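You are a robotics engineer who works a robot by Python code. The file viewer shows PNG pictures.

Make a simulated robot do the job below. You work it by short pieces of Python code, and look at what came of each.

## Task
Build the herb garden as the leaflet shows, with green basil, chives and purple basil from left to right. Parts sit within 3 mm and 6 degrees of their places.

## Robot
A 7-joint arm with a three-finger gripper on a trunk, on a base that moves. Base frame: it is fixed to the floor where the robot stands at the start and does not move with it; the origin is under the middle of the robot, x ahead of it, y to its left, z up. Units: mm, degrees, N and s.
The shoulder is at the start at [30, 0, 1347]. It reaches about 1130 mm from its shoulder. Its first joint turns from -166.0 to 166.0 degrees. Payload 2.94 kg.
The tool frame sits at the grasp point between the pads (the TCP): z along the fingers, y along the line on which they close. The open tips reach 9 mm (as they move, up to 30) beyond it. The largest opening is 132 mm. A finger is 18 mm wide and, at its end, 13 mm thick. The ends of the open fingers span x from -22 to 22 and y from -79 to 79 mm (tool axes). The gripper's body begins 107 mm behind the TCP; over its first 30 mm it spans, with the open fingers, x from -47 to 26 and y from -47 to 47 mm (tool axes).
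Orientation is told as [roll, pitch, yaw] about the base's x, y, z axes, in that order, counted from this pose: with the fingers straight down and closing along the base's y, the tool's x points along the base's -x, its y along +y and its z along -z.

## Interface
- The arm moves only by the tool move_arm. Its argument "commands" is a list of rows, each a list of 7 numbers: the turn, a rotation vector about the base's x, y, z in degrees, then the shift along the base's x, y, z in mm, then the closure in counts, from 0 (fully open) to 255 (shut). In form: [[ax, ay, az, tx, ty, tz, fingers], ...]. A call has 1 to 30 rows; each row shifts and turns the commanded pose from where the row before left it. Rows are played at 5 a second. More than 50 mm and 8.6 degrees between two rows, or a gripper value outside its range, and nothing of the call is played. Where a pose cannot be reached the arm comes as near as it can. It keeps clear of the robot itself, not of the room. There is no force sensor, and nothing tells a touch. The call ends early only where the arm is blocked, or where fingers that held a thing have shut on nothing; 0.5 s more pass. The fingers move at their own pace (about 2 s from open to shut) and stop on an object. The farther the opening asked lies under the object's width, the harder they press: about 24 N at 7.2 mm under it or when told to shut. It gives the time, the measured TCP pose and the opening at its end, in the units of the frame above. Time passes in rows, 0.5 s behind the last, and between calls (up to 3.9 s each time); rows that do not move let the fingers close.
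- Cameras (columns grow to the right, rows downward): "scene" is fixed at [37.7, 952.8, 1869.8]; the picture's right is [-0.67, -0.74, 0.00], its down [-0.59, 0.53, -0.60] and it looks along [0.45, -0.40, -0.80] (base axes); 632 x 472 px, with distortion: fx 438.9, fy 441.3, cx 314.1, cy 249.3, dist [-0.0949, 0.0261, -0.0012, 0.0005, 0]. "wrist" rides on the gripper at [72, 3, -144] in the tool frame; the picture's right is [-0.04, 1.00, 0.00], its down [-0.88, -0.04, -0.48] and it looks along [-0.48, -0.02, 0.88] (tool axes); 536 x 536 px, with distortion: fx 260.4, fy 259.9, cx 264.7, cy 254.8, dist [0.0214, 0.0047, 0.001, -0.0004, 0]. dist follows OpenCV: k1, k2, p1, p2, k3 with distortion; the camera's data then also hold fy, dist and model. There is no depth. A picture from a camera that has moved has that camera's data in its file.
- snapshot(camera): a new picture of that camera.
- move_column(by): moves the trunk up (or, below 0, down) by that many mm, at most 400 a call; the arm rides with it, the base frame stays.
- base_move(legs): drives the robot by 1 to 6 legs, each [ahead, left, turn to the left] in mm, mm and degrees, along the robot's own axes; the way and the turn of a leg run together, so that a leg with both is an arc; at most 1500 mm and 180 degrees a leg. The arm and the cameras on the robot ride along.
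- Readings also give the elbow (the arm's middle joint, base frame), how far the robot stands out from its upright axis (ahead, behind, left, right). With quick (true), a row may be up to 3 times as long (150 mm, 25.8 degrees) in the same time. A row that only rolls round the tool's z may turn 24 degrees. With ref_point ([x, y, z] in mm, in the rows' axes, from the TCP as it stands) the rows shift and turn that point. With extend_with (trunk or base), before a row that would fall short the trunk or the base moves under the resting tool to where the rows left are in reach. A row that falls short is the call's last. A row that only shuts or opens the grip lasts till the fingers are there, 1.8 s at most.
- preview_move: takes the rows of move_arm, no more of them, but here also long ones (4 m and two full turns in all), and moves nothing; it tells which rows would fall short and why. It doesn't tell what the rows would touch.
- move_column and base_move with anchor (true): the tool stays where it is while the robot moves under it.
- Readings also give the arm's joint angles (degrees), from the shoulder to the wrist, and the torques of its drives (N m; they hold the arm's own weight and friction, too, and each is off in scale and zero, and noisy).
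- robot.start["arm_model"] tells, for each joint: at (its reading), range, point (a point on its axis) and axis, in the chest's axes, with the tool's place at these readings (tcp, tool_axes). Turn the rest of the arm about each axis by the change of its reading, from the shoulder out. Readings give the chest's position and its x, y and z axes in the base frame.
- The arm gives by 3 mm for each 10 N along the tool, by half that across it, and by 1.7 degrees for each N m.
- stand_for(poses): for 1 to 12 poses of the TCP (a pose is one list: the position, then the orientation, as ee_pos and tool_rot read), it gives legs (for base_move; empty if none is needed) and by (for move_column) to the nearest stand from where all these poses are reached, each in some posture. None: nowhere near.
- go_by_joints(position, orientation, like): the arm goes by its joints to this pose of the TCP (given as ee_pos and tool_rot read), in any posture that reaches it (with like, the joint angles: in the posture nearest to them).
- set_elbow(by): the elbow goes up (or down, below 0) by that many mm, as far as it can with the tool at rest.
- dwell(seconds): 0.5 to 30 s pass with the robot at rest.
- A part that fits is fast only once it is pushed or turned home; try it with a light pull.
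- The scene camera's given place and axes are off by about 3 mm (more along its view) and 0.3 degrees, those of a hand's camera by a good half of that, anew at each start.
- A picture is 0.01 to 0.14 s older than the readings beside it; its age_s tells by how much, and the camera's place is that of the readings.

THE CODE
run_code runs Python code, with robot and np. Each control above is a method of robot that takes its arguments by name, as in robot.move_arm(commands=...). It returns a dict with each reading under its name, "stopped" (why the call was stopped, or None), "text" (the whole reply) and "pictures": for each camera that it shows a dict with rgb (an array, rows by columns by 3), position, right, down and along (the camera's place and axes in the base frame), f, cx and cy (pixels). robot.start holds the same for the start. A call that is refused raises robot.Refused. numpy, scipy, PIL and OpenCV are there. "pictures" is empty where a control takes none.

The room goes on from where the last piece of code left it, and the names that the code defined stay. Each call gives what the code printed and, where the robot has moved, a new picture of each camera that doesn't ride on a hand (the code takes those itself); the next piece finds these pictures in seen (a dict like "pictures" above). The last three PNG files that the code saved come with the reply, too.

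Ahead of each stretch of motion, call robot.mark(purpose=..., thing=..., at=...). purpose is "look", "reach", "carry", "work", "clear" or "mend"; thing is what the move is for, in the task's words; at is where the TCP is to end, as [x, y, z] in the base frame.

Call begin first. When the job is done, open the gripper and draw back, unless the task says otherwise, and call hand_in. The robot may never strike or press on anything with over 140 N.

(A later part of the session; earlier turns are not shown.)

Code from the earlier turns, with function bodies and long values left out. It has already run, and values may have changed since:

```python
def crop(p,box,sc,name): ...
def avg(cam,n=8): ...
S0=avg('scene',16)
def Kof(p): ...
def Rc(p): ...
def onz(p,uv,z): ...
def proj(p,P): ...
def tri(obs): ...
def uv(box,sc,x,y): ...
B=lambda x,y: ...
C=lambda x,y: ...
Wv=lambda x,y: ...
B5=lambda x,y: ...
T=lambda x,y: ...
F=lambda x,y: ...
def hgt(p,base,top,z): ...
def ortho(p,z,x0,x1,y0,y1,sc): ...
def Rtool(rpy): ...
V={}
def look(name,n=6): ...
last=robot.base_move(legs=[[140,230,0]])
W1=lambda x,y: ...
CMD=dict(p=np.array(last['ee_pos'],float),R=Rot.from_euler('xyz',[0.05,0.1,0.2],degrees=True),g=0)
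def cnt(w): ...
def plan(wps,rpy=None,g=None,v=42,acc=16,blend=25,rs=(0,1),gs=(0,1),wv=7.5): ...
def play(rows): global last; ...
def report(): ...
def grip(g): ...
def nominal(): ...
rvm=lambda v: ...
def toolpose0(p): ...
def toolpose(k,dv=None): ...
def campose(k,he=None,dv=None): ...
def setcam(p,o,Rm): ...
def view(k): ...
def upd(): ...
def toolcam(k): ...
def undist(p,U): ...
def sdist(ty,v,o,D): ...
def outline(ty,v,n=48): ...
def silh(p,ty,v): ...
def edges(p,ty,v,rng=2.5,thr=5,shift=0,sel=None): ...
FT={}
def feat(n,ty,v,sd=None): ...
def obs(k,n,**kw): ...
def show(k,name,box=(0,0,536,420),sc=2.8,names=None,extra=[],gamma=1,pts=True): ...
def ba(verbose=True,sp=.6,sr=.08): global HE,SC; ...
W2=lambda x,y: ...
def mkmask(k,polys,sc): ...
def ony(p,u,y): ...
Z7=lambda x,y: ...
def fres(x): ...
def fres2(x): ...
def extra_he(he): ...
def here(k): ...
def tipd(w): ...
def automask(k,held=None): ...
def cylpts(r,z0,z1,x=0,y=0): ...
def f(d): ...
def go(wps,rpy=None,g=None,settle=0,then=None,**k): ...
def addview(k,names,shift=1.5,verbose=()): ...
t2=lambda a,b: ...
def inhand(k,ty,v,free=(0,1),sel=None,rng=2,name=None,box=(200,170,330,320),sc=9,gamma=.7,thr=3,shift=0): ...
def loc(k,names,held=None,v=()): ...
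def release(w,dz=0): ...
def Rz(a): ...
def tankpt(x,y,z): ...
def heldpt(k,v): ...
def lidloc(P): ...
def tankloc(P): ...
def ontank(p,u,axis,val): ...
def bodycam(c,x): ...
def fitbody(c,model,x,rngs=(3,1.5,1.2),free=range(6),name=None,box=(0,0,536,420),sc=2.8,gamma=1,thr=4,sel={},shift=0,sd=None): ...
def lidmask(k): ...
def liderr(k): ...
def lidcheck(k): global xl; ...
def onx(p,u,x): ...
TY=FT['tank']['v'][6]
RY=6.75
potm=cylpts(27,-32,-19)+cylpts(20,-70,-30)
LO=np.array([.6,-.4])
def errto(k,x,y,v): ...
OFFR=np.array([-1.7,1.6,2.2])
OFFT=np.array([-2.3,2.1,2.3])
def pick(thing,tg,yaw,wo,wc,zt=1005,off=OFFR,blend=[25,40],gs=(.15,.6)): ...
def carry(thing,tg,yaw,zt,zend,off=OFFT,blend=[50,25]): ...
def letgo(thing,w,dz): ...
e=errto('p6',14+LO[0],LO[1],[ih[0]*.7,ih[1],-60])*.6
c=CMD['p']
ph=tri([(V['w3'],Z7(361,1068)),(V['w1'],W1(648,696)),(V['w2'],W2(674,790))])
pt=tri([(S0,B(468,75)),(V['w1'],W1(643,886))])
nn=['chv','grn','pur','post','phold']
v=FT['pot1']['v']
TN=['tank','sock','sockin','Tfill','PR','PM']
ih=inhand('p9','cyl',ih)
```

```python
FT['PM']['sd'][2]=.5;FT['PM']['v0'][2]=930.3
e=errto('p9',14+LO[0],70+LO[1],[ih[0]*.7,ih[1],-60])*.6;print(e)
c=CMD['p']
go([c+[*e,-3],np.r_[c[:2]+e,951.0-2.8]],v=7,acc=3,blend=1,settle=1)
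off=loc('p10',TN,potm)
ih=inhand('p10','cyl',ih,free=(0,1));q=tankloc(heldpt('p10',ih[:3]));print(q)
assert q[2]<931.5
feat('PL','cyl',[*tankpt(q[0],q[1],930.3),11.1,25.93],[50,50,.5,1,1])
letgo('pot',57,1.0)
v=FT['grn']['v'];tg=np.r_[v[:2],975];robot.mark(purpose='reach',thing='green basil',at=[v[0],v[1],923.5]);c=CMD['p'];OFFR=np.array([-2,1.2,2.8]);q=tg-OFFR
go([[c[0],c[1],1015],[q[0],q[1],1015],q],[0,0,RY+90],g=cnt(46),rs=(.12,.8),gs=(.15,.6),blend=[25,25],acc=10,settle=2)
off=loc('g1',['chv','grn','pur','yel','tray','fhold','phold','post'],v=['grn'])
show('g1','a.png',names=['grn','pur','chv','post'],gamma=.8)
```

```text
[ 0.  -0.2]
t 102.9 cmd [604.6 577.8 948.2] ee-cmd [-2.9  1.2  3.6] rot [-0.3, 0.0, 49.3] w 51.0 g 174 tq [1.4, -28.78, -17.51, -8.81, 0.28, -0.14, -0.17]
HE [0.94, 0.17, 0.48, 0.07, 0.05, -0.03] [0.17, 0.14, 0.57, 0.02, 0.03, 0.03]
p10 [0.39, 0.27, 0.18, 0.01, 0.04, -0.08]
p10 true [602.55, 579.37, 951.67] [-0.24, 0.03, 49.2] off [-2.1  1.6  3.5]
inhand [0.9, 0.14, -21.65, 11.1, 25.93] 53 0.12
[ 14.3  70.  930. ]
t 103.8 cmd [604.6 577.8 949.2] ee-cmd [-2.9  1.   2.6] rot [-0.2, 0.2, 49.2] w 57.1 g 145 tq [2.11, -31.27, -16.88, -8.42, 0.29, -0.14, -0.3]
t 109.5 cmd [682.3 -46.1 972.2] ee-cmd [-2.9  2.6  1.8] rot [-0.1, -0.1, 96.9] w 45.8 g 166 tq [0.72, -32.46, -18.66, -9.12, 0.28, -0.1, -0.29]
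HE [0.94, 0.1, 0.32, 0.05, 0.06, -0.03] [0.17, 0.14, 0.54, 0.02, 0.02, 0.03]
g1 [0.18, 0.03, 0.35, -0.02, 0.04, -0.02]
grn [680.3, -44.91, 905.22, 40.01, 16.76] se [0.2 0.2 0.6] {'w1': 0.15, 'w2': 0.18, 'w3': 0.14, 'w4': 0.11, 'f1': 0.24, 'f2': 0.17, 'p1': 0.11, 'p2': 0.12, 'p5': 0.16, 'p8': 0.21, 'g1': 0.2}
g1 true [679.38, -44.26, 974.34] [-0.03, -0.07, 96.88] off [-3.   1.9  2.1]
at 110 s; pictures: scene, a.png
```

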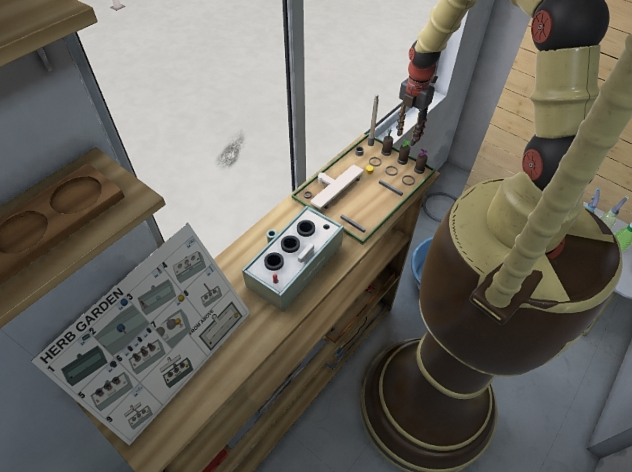

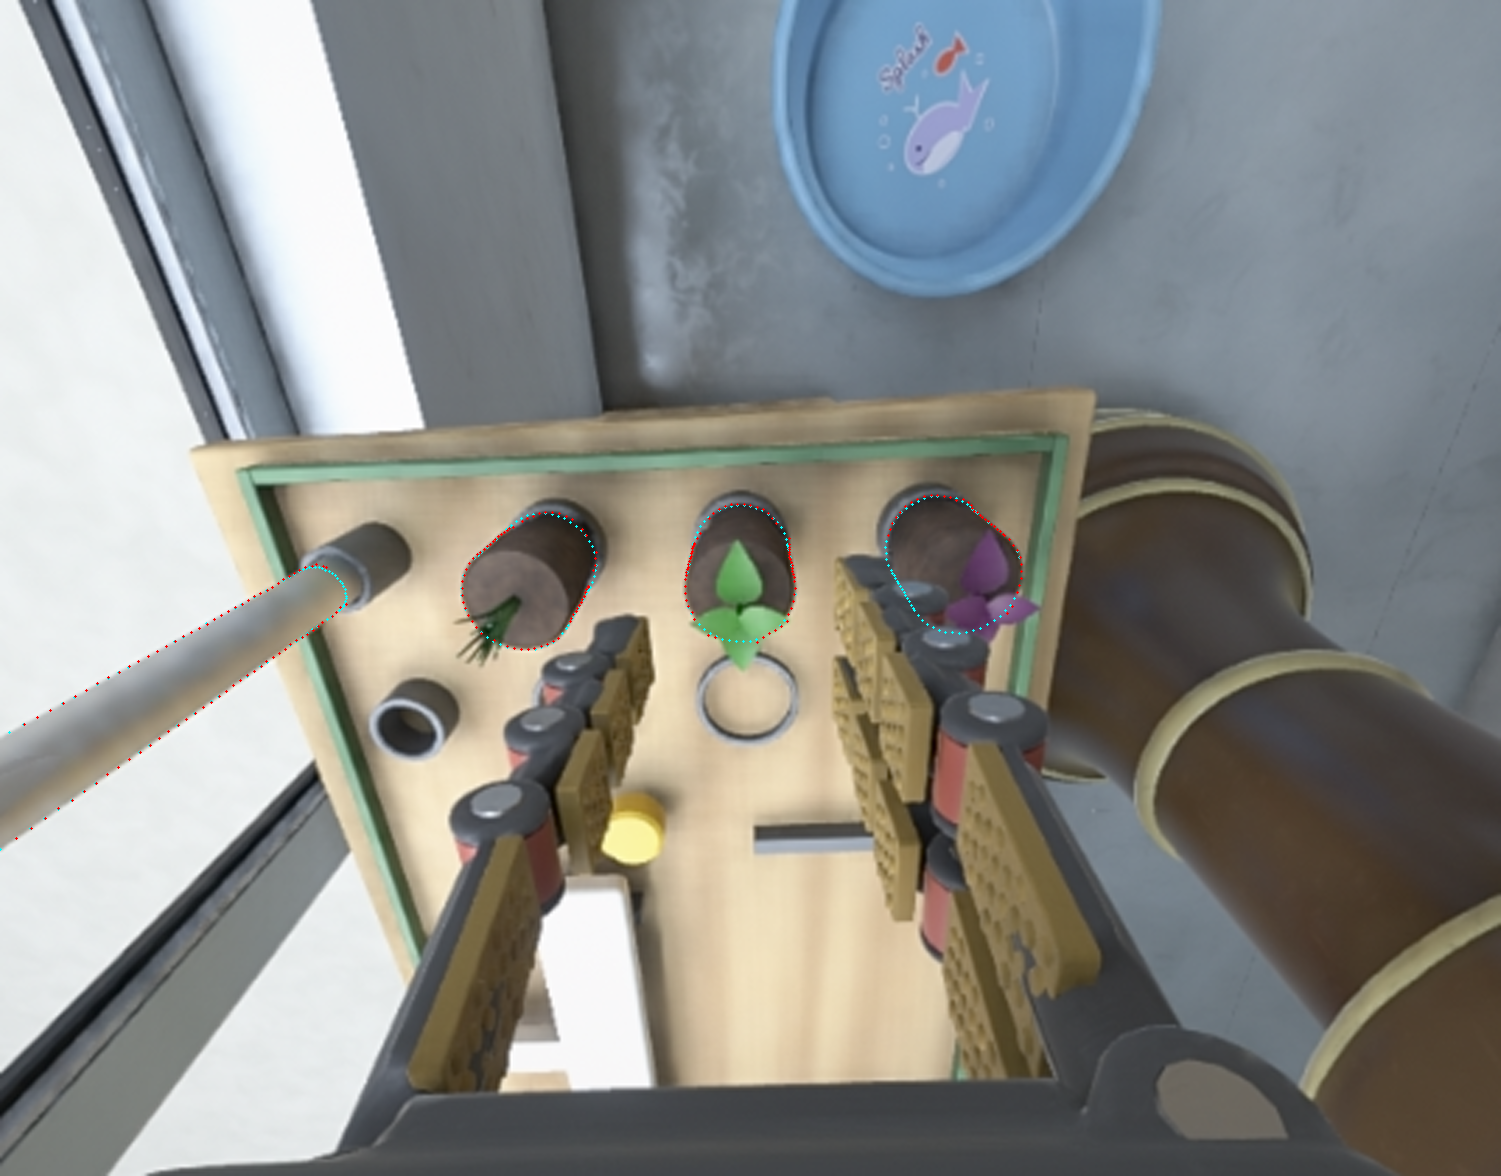

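```python
v=FT['grn']['v'];tg=np.r_[v[:2],924]
robot.mark(purpose='reach',thing='green basil',at=tg.tolist())
go([tg-[-2.6,1.6,2.3]],v=16,acc=8,settle=1,then=cnt(28.5))
plm=cylpts(18,-78,-18)+cylpts(24,-10,10)
off=loc('g2',['chv','pur','yel','tray','fhold','phold','post'],plm);print(tg)
side=lambda U,P:np.ones(len(P),bool)
ih=inhand('g2','cyl',[0,0,v[2]-here('g2')[0][2],0,17],name='b.png',box=(190,160,340,320),sc=8,thr=1.5)
assert 31<last['width']<35
carry('green basil',np.r_[FT['PL']['v'][:2],1016],TY+90,1060,965,off=np.array([-2,1.6,2.8]))
TN=['tank','sock','sockin','Tfill','PR','PM']
off=loc('g3',TN+['PL'],plm,v=['PL','PM'])
print(heldpt('g3',[0,0.3,-78]),FT['PL']['v'])
show('g3','a.png',names=TN+['PL'],gamma=.8)
ih=inhand('g3','cyl',ih,name='c.png',box=(190,160,340,320),sc=8,thr=1.5)
```

```text
t 111.6 cmd [682.9 -46.5 921.7] ee-cmd [-0.3  3.2  2.6] rot [0.1, -0.3, 96.7] w 32.3 g 200 tq [2.12, -32.72, -17.57, -9.34, 0.4, 0.04, -0.24]
HE [0.88, 0.1, 0.43, 0.05, 0.06, -0.03] [0.17, 0.13, 0.48, 0.02, 0.02, 0.03]
g2 [-0.94, 0.24, 0.03, -0.03, -0.05, 0.07]
g2 true [681.58, -43.99, 923.4] [-0.01, -0.18, 96.86] off [-1.3  2.5  1.7]
[680.3 -44.9 924. ]
inhand [0.4, -0.12, -18.18, 0.0, 17.0] 26 0.49
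t 117.4 cmd [ 605.1  578.5 1013.2] ee-cmd [-0.2  2.7  2.3] rot [-0.2, 0.0, 101.0] w 32.3 g 200 tq [1.64, -28.56, -18.8, -9.81, 0.22, -0.03, -0.16]
HE [0.88, 0.12, 0.55, 0.05, 0.06, -0.04] [0.16, 0.13, 0.4, 0.02, 0.02, 0.03]
g3 [-0.23, -0.77, 0.01, -0.02, 0.01, 0.09]
PL [603.26, 579.93, 930.3, 11.1, 25.89] se [0.2 0.5 0.5] {'g3': 0.09}
PM [618.14, 510.87, 930.35, 10.73, 25.96] se [0.2 0.2 0.4] {'p9': 0.12, 'p10': 0.09, 'g3': 0.1}
g3 true [605.14, 580.19, 1015.61] [-0.21, 0.14, 101.17] off [0.  1.7 2.4]
[605.2 580.  937.6] [603.3 579.9 930.3  11.1  25.9]
inhand [1.62, 0.28, -18.18, 0.0, 17.0] 27 0.32
at 117 s; pictures: scene, b.png, a.png, c.png
```

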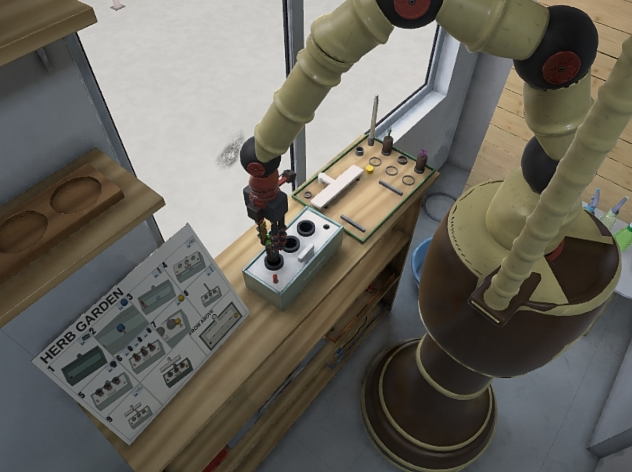

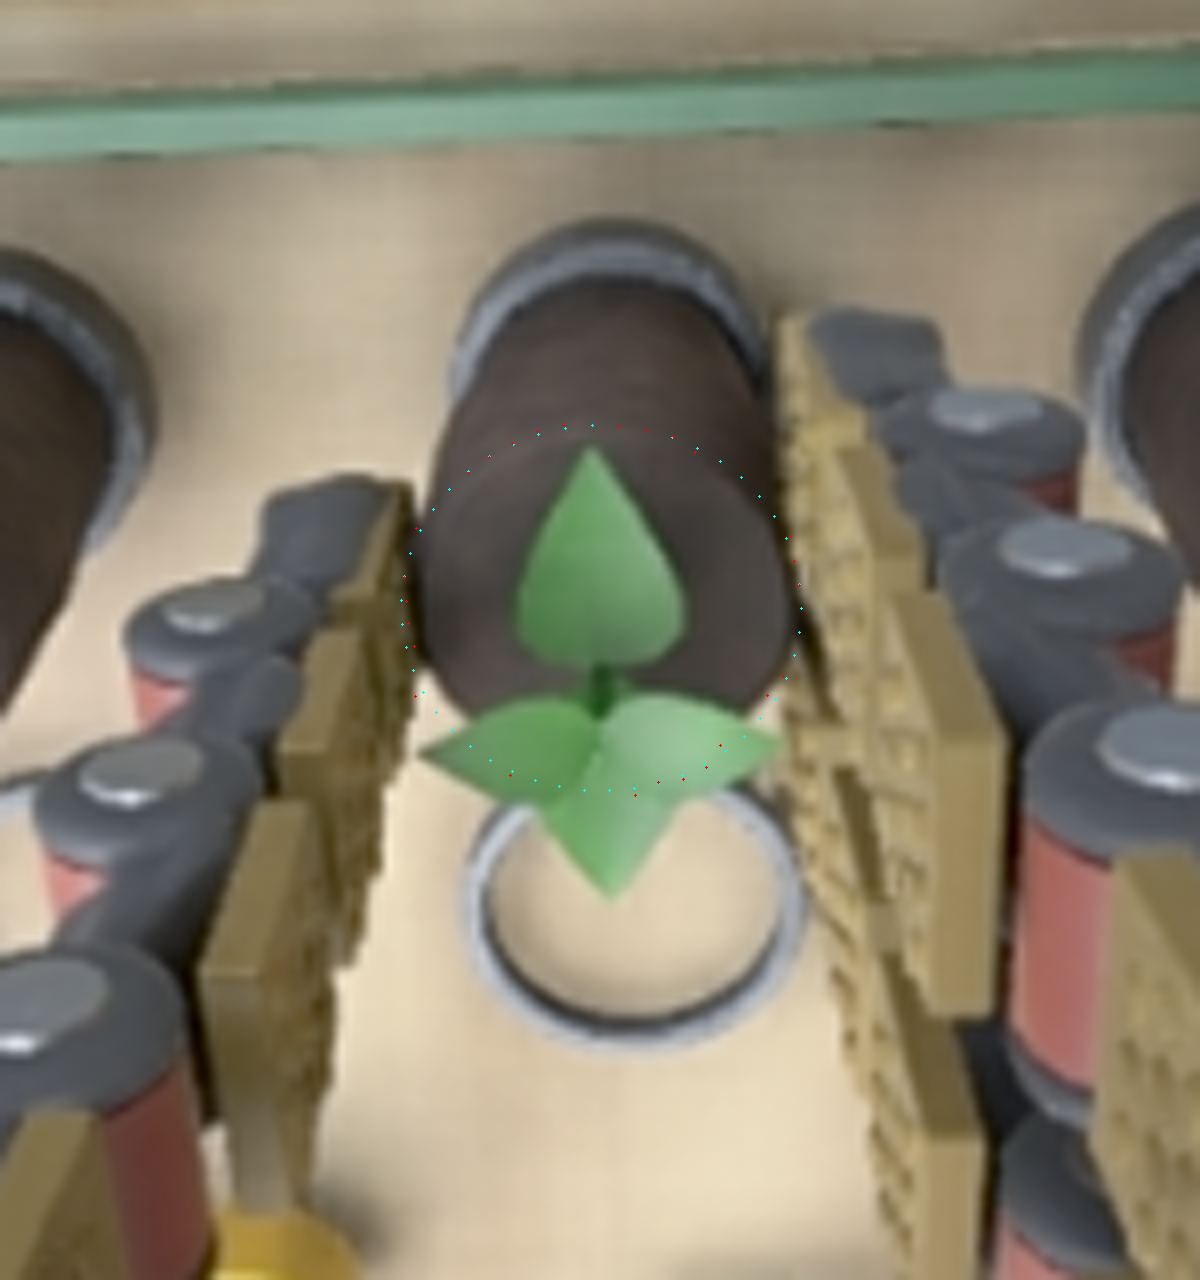

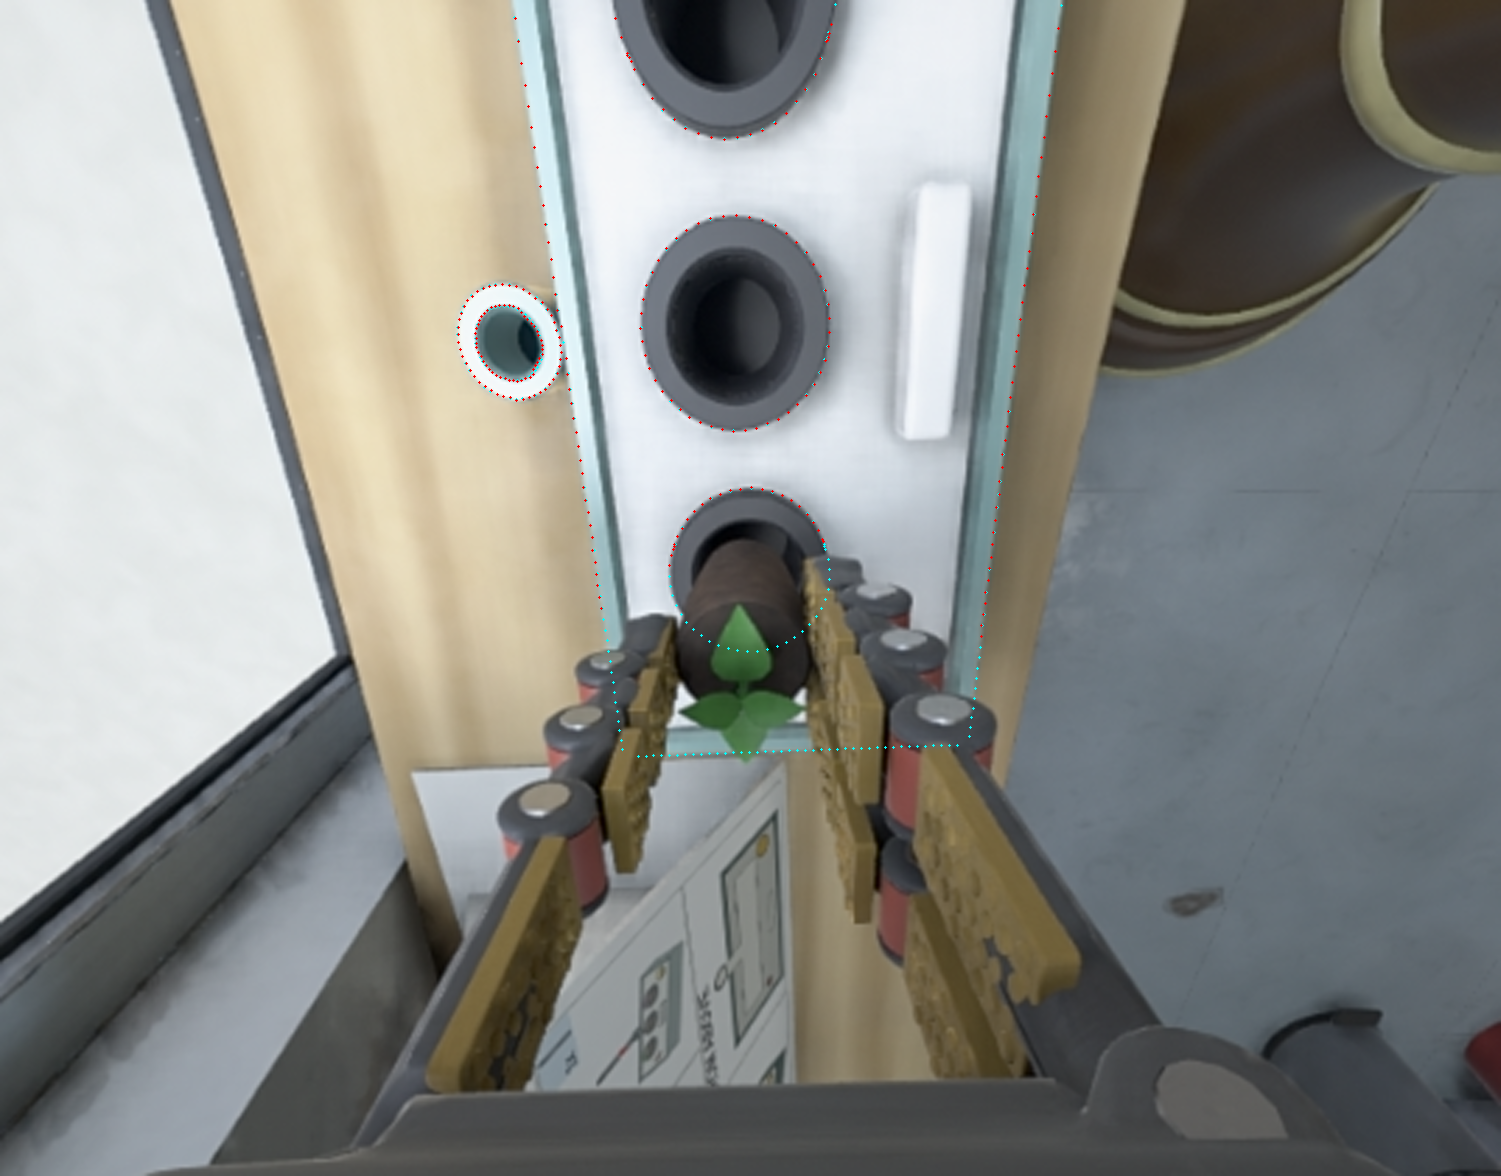

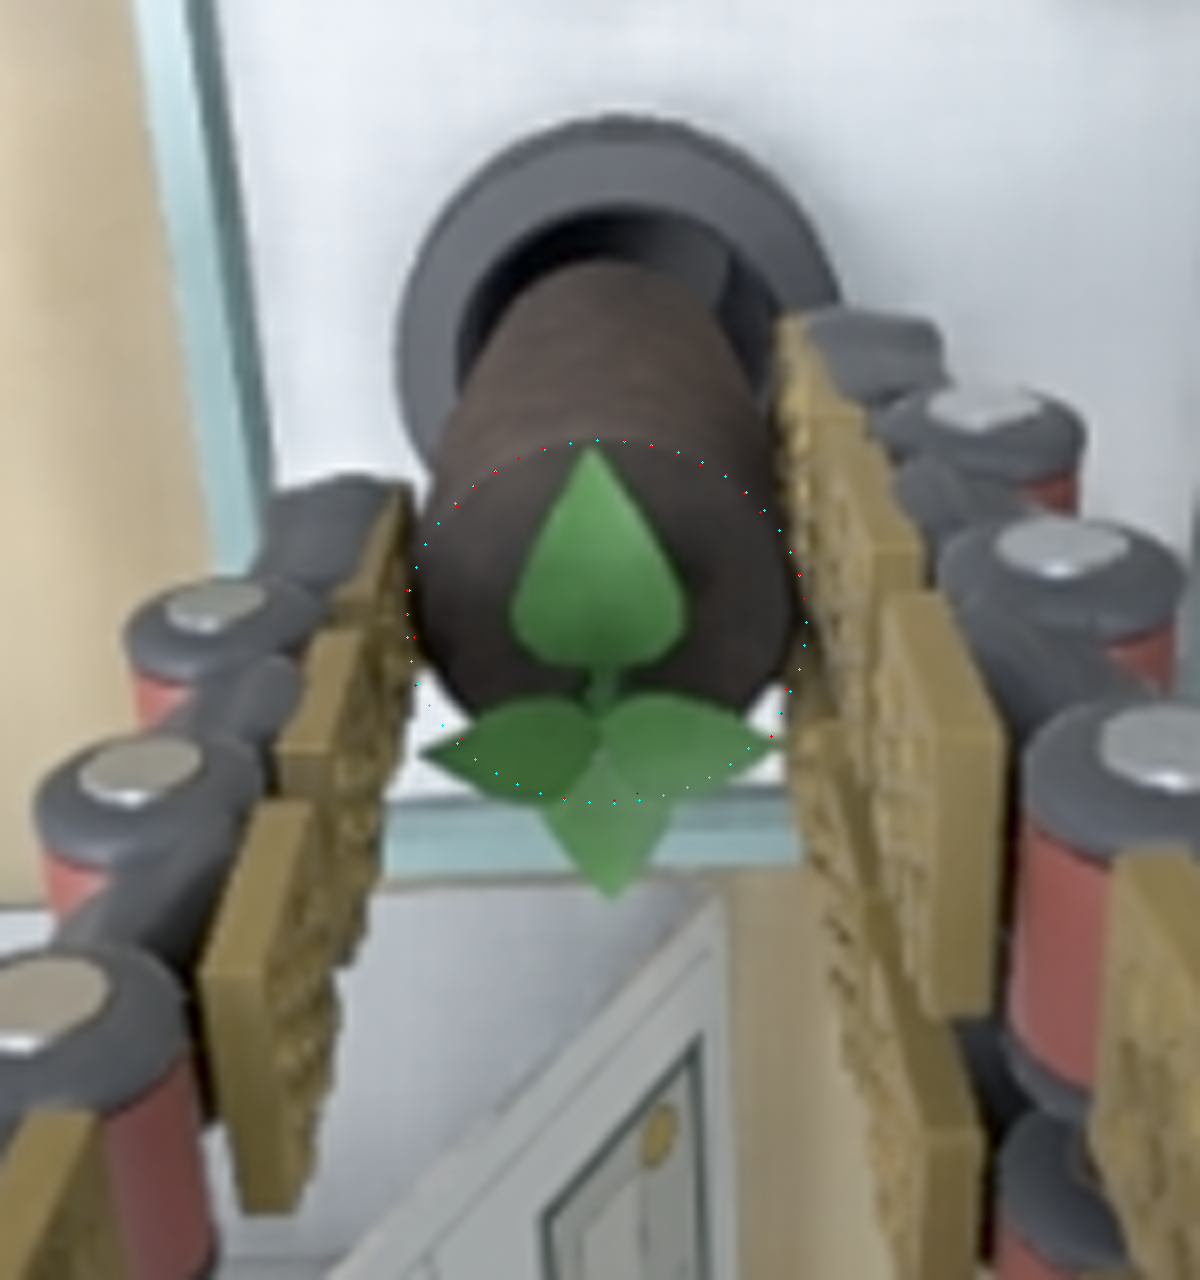

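```python
e=(FT['PL']['v'][:2]-heldpt('g3',[0,.3,-60])[:2])*.8;print(e)
c=CMD['p']
go([c+[*e,-4],np.r_[c[:2]+e,961-2.5]],v=8,acc=3,blend=1,settle=1)
off=loc('g4',TN+['PL'],plm,v=['PL'])
print(heldpt('g4',[0,0.3,-18.2]))
show('g4','a.png',names=TN+['PL'],gamma=.8);show('g4','b.png',(190,160,340,320),8,names=[],gamma=.7)
```

```text
[-1.5 -0.1]
t 119.7 cmd [603.6 578.4 958.5] ee-cmd [0.1 2.  3.5] rot [-0.2, 0.0, 101.0] w 32.3 g 200 tq [1.85, -28.44, -16.3, -9.15, 0.28, -0.36, -0.15]
HE [0.86, 0.13, 0.61, 0.05, 0.07, -0.03] [0.16, 0.13, 0.39, 0.02, 0.02, 0.03]
g4 [-0.25, -0.17, 1.07, -0.02, 0.03, 0.1]
PL [603.28, 579.91, 930.3, 11.1, 25.88] se [0.2 0.5 0.5] {'g3': 0.09}
g4 true [603.35, 579.82, 962.33] [-0.17, 0.13, 101.14] off [-0.3  1.4  3.8]
[603.1 579.7 944.1]
at 120 s; pictures: scene, a.png, b.png
```

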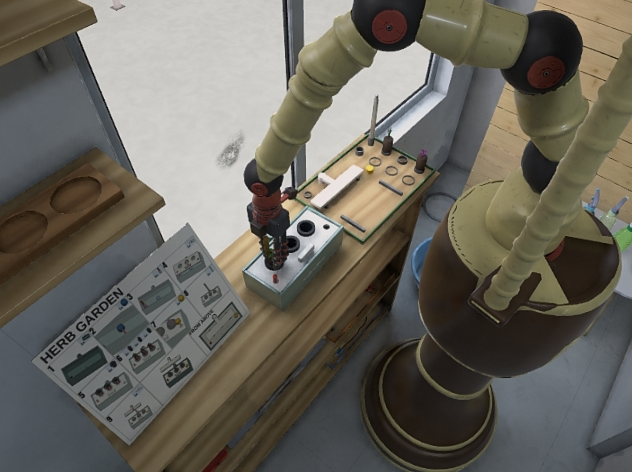

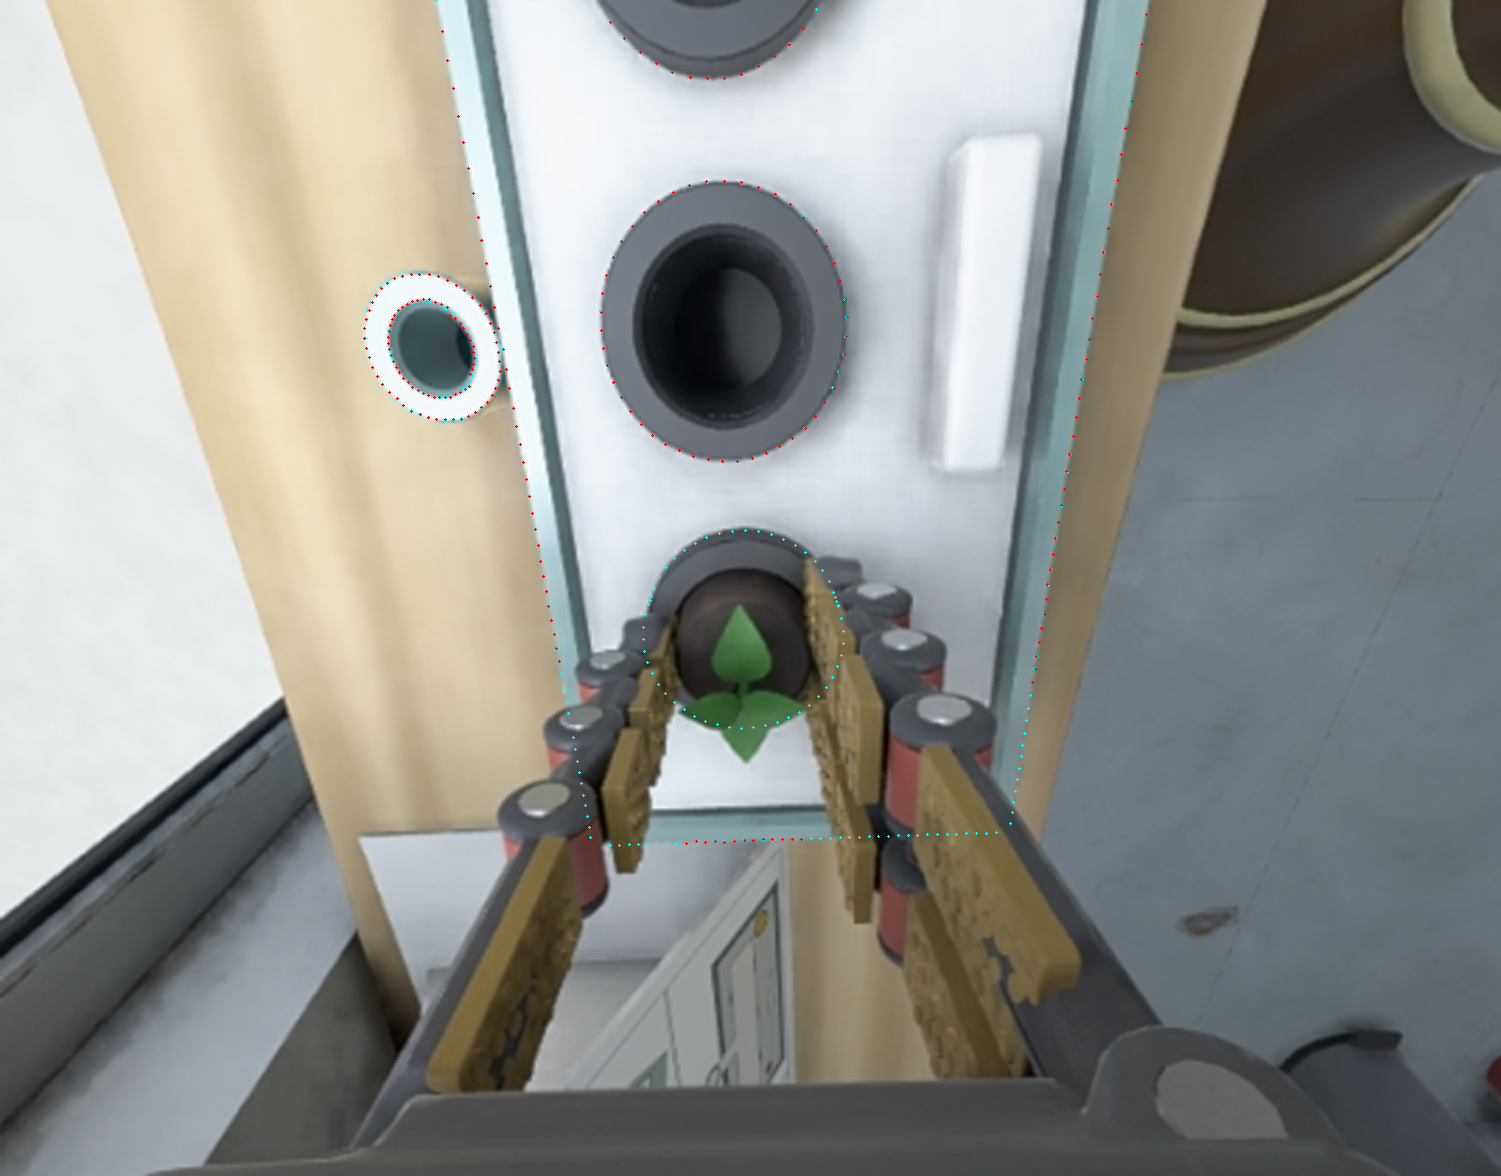

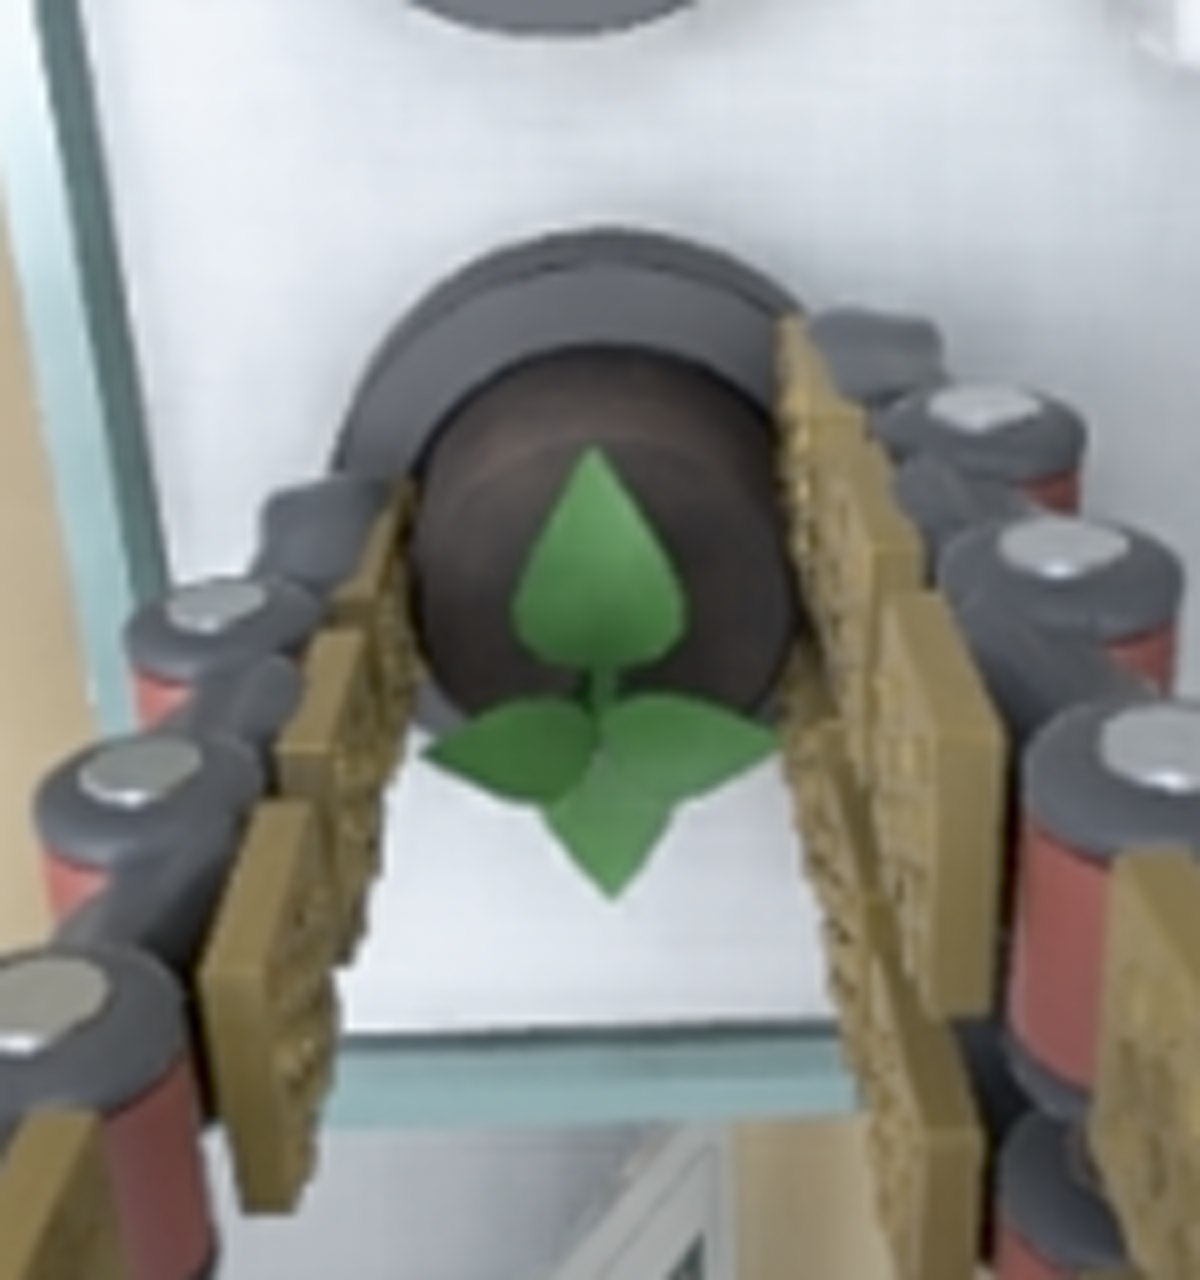

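```python
letgo('green basil',44,1.0)
v=FT['chv']['v'];pick('chives',np.r_[v[:2],923.8],RY+90,44,28.5,zt=1040,off=np.array([-1.8,2.2,2.1]),blend=[25,40])
off=loc('c1',['pur','yel','tray','fhold','phold'],plm);print(v)
show('c1','b.png',names=['post'],gamma=.8)
assert 31<last['width']<35
carry('chives',np.r_[FT['PM']['v'][:2],1016],TY+90,1060,962,off=np.array([-.6,1.6,2.5]))
TN=['tank','sock','sockin','Tfill','PR','PM']
off=loc('c2',TN,plm,v=['PM'])
print(heldpt('c2',[0,0.3,-78]),FT['PM']['v'])
show('c2','a.png',names=TN+['PL'],gamma=.8)
show('c2','c.png',(190,160,340,320),8,names=[],gamma=.7)
```

```text
t 120.8 cmd [603.6 578.4 959.5] ee-cmd [-2.6  1.1  2.4] rot [-0.1, 0.1, 101.0] w 43.6 g 170 tq [2.52, -30.33, -18.29, -8.72, 0.57, 0.07, -0.24]
t 127.9 cmd [749.6 -39.2 921.7] ee-cmd [-2.2  3.2  1.1] rot [-0.4, 0.0, 96.9] w 32.9 g 200 tq [1.26, -34.91, -18.66, -9.33, 0.26, -0.04, -0.16]
HE [0.9, 0.1, 0.6, 0.04, 0.06, -0.04] [0.15, 0.13, 0.39, 0.02, 0.02, 0.03]
c1 [0.24, -0.54, 0.25, -0.03, 0.07, -0.04]
c1 true [747.58, -36.45, 923.12] [-0.3, 0.05, 96.83] off [-2.   2.8  1.4]
[747.8 -37.  905.1  40.   16.7]
t 133.4 cmd [ 618.7  509.2 1013.5] ee-cmd [-1.8  3.3  3.7] rot [0.3, 0.0, 101.5] w 32.9 g 200 tq [2.18, -29.4, -17.58, -9.12, 0.35, -0.04, -0.18]
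HE [0.9, 0.08, 0.63, 0.04, 0.06, -0.04] [0.15, 0.13, 0.38, 0.02, 0.02, 0.03]
c2 [0.38, 0.43, -0.47, 0.03, 0.0, -0.02]
PM [618.04, 510.81, 930.44, 10.53, 25.95] se [0.2 0.2 0.4] {'p9': 0.12, 'p10': 0.09, 'g3': 0.13, 'g4': 0.1, 'c2': 0.11}
c2 true [617.35, 512.75, 1016.78] [0.27, -0.04, 101.49] off [-1.3  3.5  3.3]
[616.7 512.7 938.8] [618.  510.8 930.4  10.5  26. ]
at 133 s; pictures: scene, b.png, a.png, c.png
```

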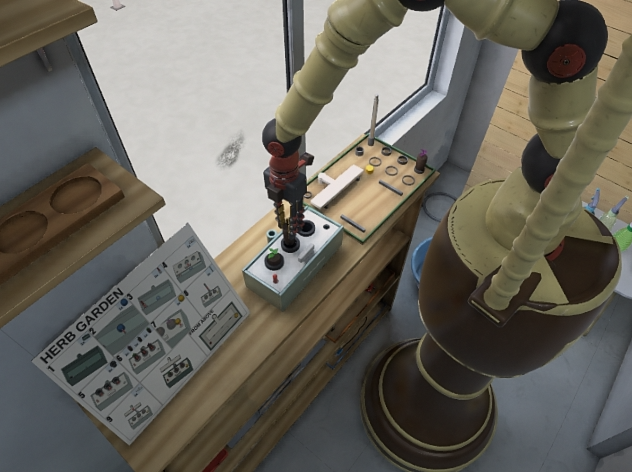

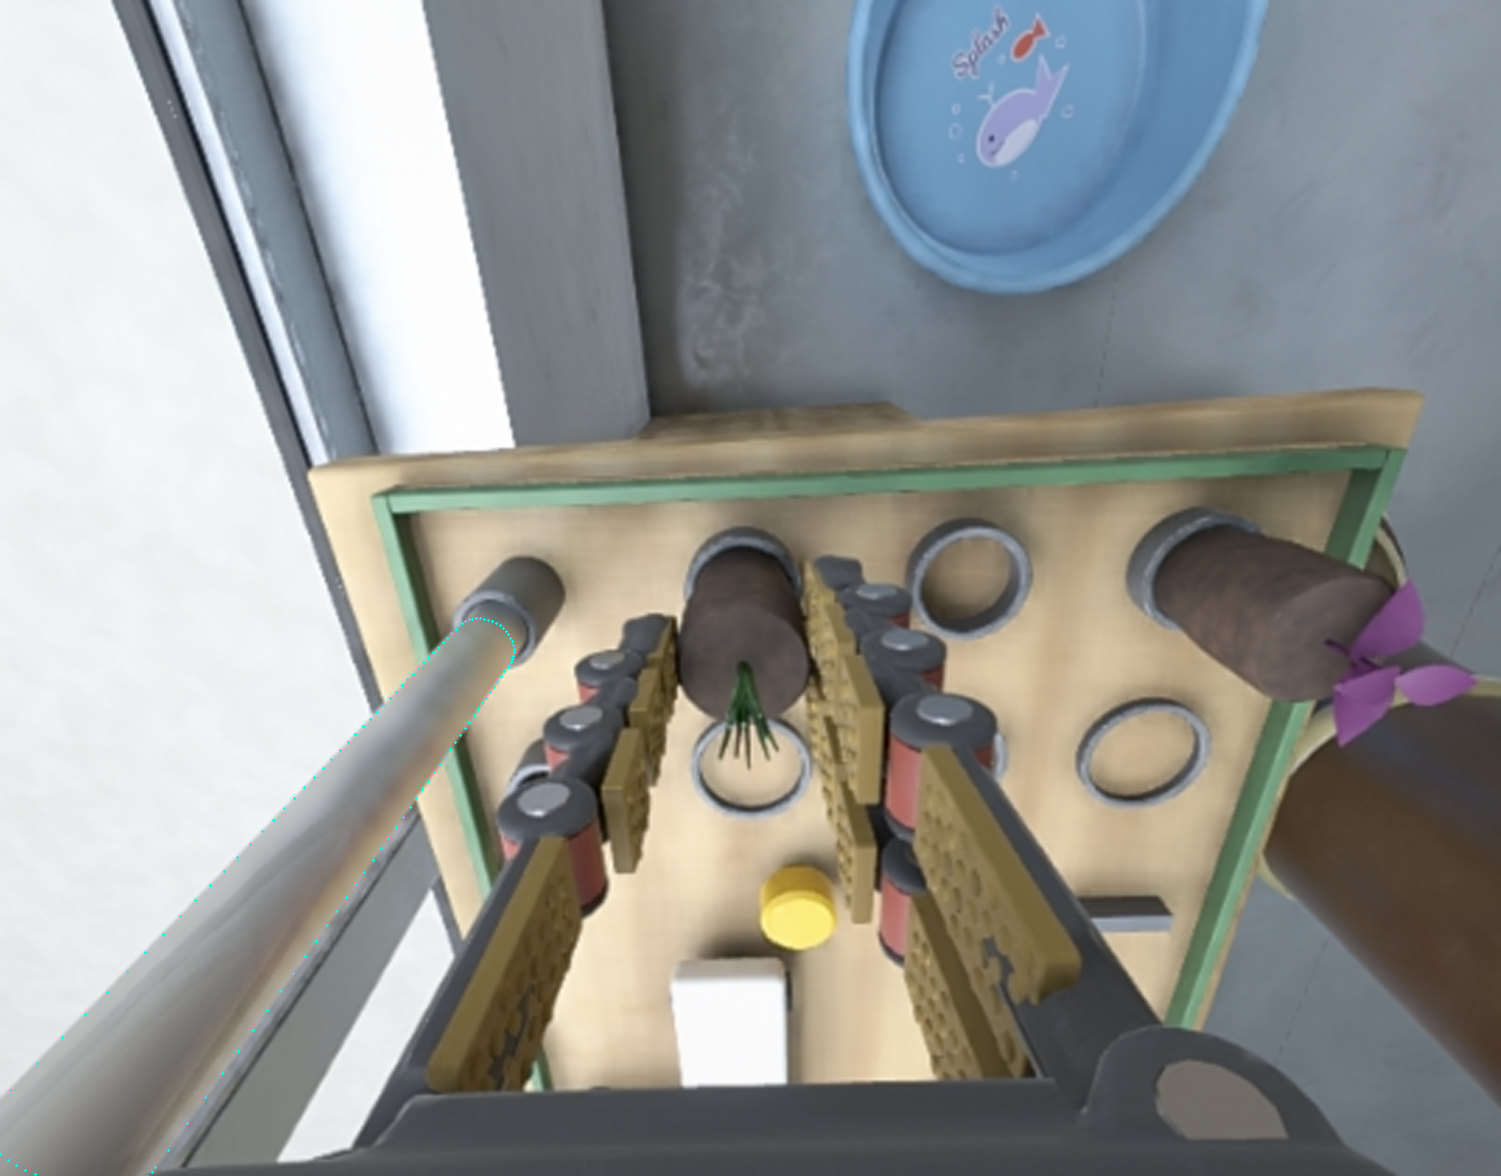

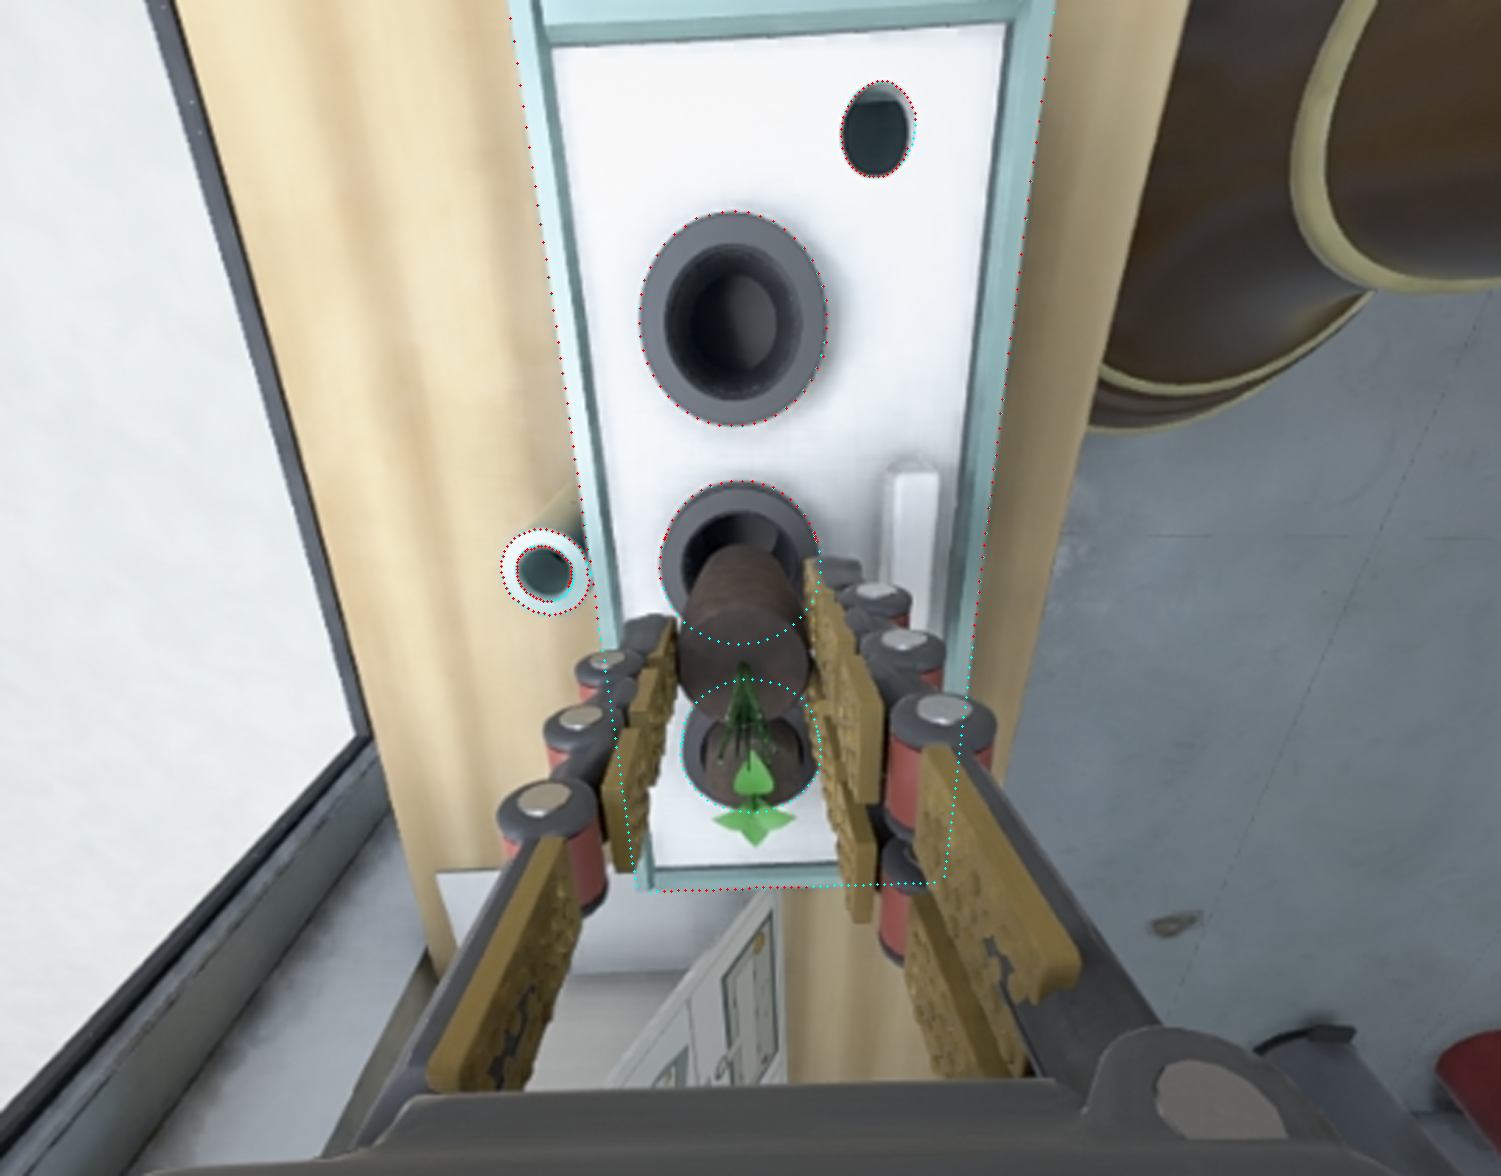

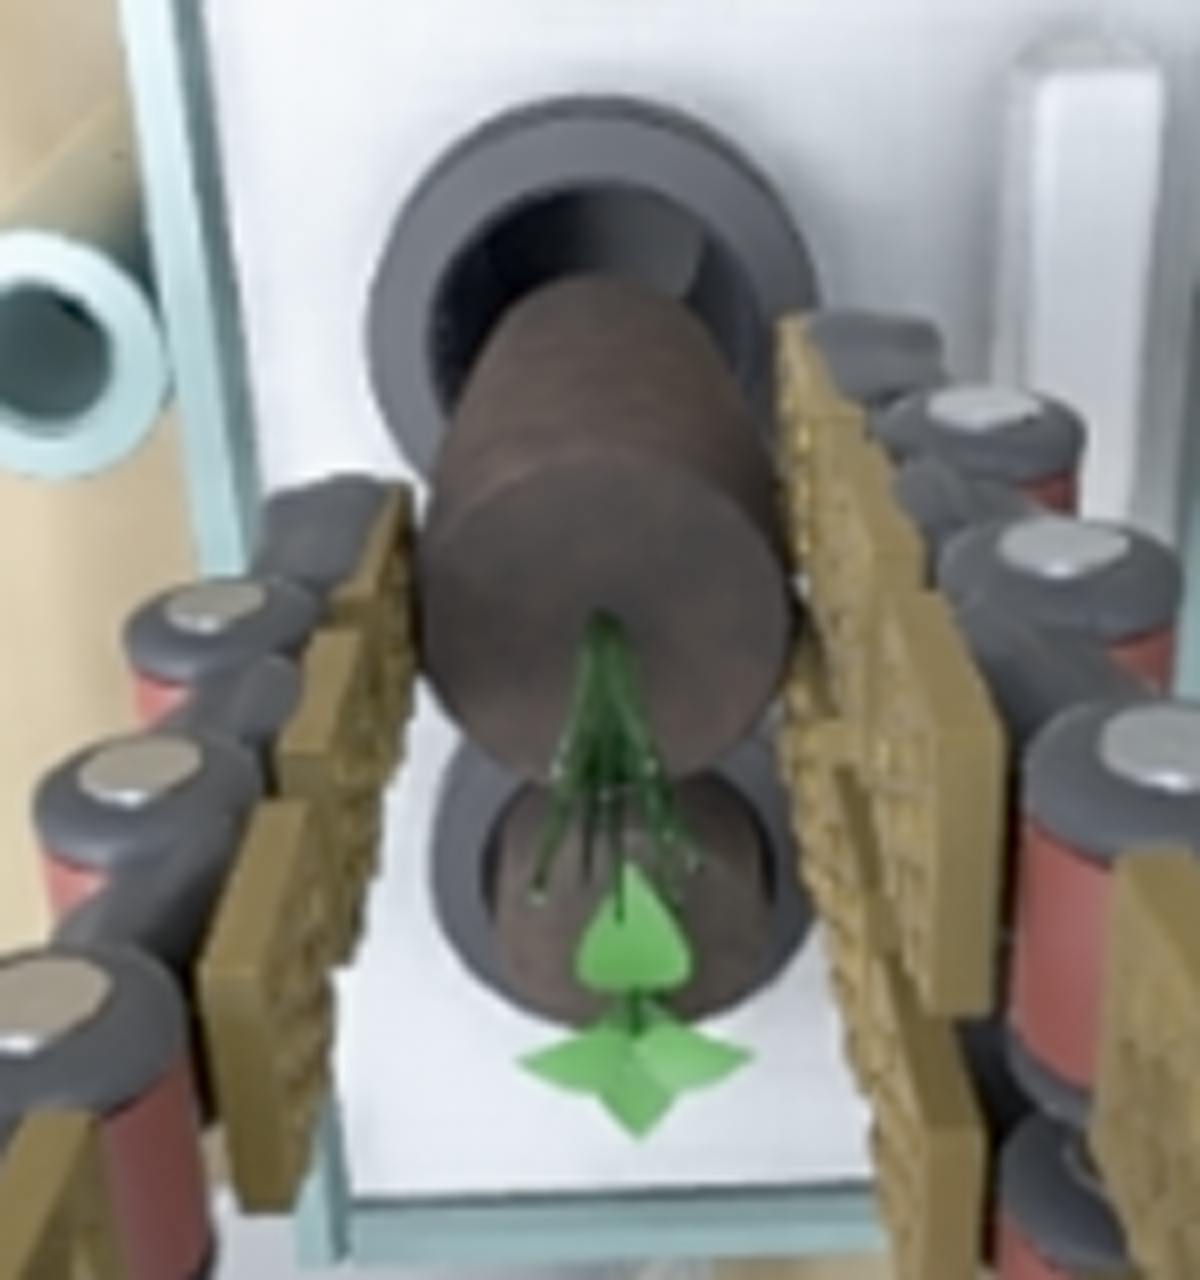

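```python
e=(FT['PM']['v'][:2]-heldpt('c2',[.5,.3,-60])[:2])*.8;print(e)
c=CMD['p']
go([c+[*e,-4],np.r_[c[:2]+e,960.7-2.6]],v=8,acc=3,blend=1,settle=1)
off=loc('c3',TN,plm)
q=heldpt('c3',[0,0.3,-18]);print(q)
show('c3','b.png',names=TN+['PL'],gamma=.8)
assert q[2]<945.2
letgo('chives',44,1.0)
v=FT['pur']['v'];pick('purple basil',np.r_[v[:2],923.8],RY+90,44,28.5,zt=1045,off=np.array([-1.9,2.0,2.1]),blend=[25,40])
off=loc('u1',['yel','tray','fhold','phold','post'],plm);print(v)
assert 31<last['width']<35
carry('purple basil',np.r_[FT['PR']['v'][:2],1016],TY+90,1055,962,off=np.array([-1.5,2.3,2.7]))
TN=['tank','sock','sockin','Tfill','PR']
off=loc('u2',TN,plm,v=['PR'])
print(heldpt('u2',[0,0.3,-78]),FT['PR']['v'])
show('u2','a.png',names=TN+['PL'],gamma=.8)
show('u1','c.png',names=['yel','post'],gamma=.8)
```

```text
[ 1.1 -1.9]
t 135.7 cmd [619.8 507.4 958.1] ee-cmd [-2.   3.3  5.6] rot [-0.1, 0.2, 101.6] w 32.9 g 200 tq [1.66, -27.52, -18.27, -8.57, 0.33, -0.54, -0.16]
HE [0.96, 0.09, 0.68, 0.04, 0.05, -0.04] [0.15, 0.13, 0.38, 0.02, 0.02, 0.03]
c3 [0.88, -0.65, -0.6, 0.09, 0.03, -0.03]
c3 true [618.92, 510.42, 962.26] [-0.14, 0.09, 101.52] off [-0.8  3.   4.2]
[618.7 510.3 944.3]
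t 136.7 cmd [619.8 507.4 959.1] ee-cmd [-0.2  2.3  2.1] rot [0.0, 0.2, 101.6] w 43.6 g 170 tq [1.12, -29.88, -17.05, -7.99, 0.34, -0.07, -0.15]
t 143.8 cmd [614.9 -54.9 921.7] ee-cmd [-1.1  4.1  2.9] rot [0.1, 0.1, 97.0] w 32.4 g 200 tq [1.31, -28.9, -16.82, -7.88, 0.47, 0.35, -0.18]
HE [0.98, 0.1, 0.67, 0.04, 0.05, -0.04] [0.15, 0.13, 0.38, 0.02, 0.02, 0.03]
u1 [0.16, -0.14, 0.43, 0.03, -0.04, -0.04]
u1 true [613.76, -51.34, 924.64] [0.04, 0.05, 96.97] off [-1.1  3.6  2.9]
[613.  -52.9 904.4  40.   16.8]
t 148.9 cmd [ 632.1  440.4 1013.3] ee-cmd [-1.5  3.3  3. ] rot [0.1, -0.2, 101.4] w 32.4 g 200 tq [2.32, -27.49, -17.04, -8.86, 0.34, -0.07, -0.34]
HE [0.94, 0.11, 0.68, 0.04, 0.05, -0.03] [0.15, 0.12, 0.38, 0.02, 0.02, 0.03]
u2 [-0.65, 0.35, 0.54, 0.03, 0.02, 0.04]
PR [630.67, 442.71, 930.24, 10.83, 25.94] se [0.2 0.2 0.4] {'p6': 0.12, 'p7': 0.1, 'p9': 0.08, 'p10': 0.06, 'g3': 0.12, 'g4': 0.05, 'c2': 0.12, 'c3': 0.11, 'u2': 0.1}
u2 true [630.27, 443.18, 1016.72] [0.1, -0.12, 101.44] off [-1.9  2.8  3.4]
[629.8 443.3 938.7] [630.7 442.7 930.2  10.8  25.9]
at 149 s; pictures: scene, b.png, a.png, c.png
```

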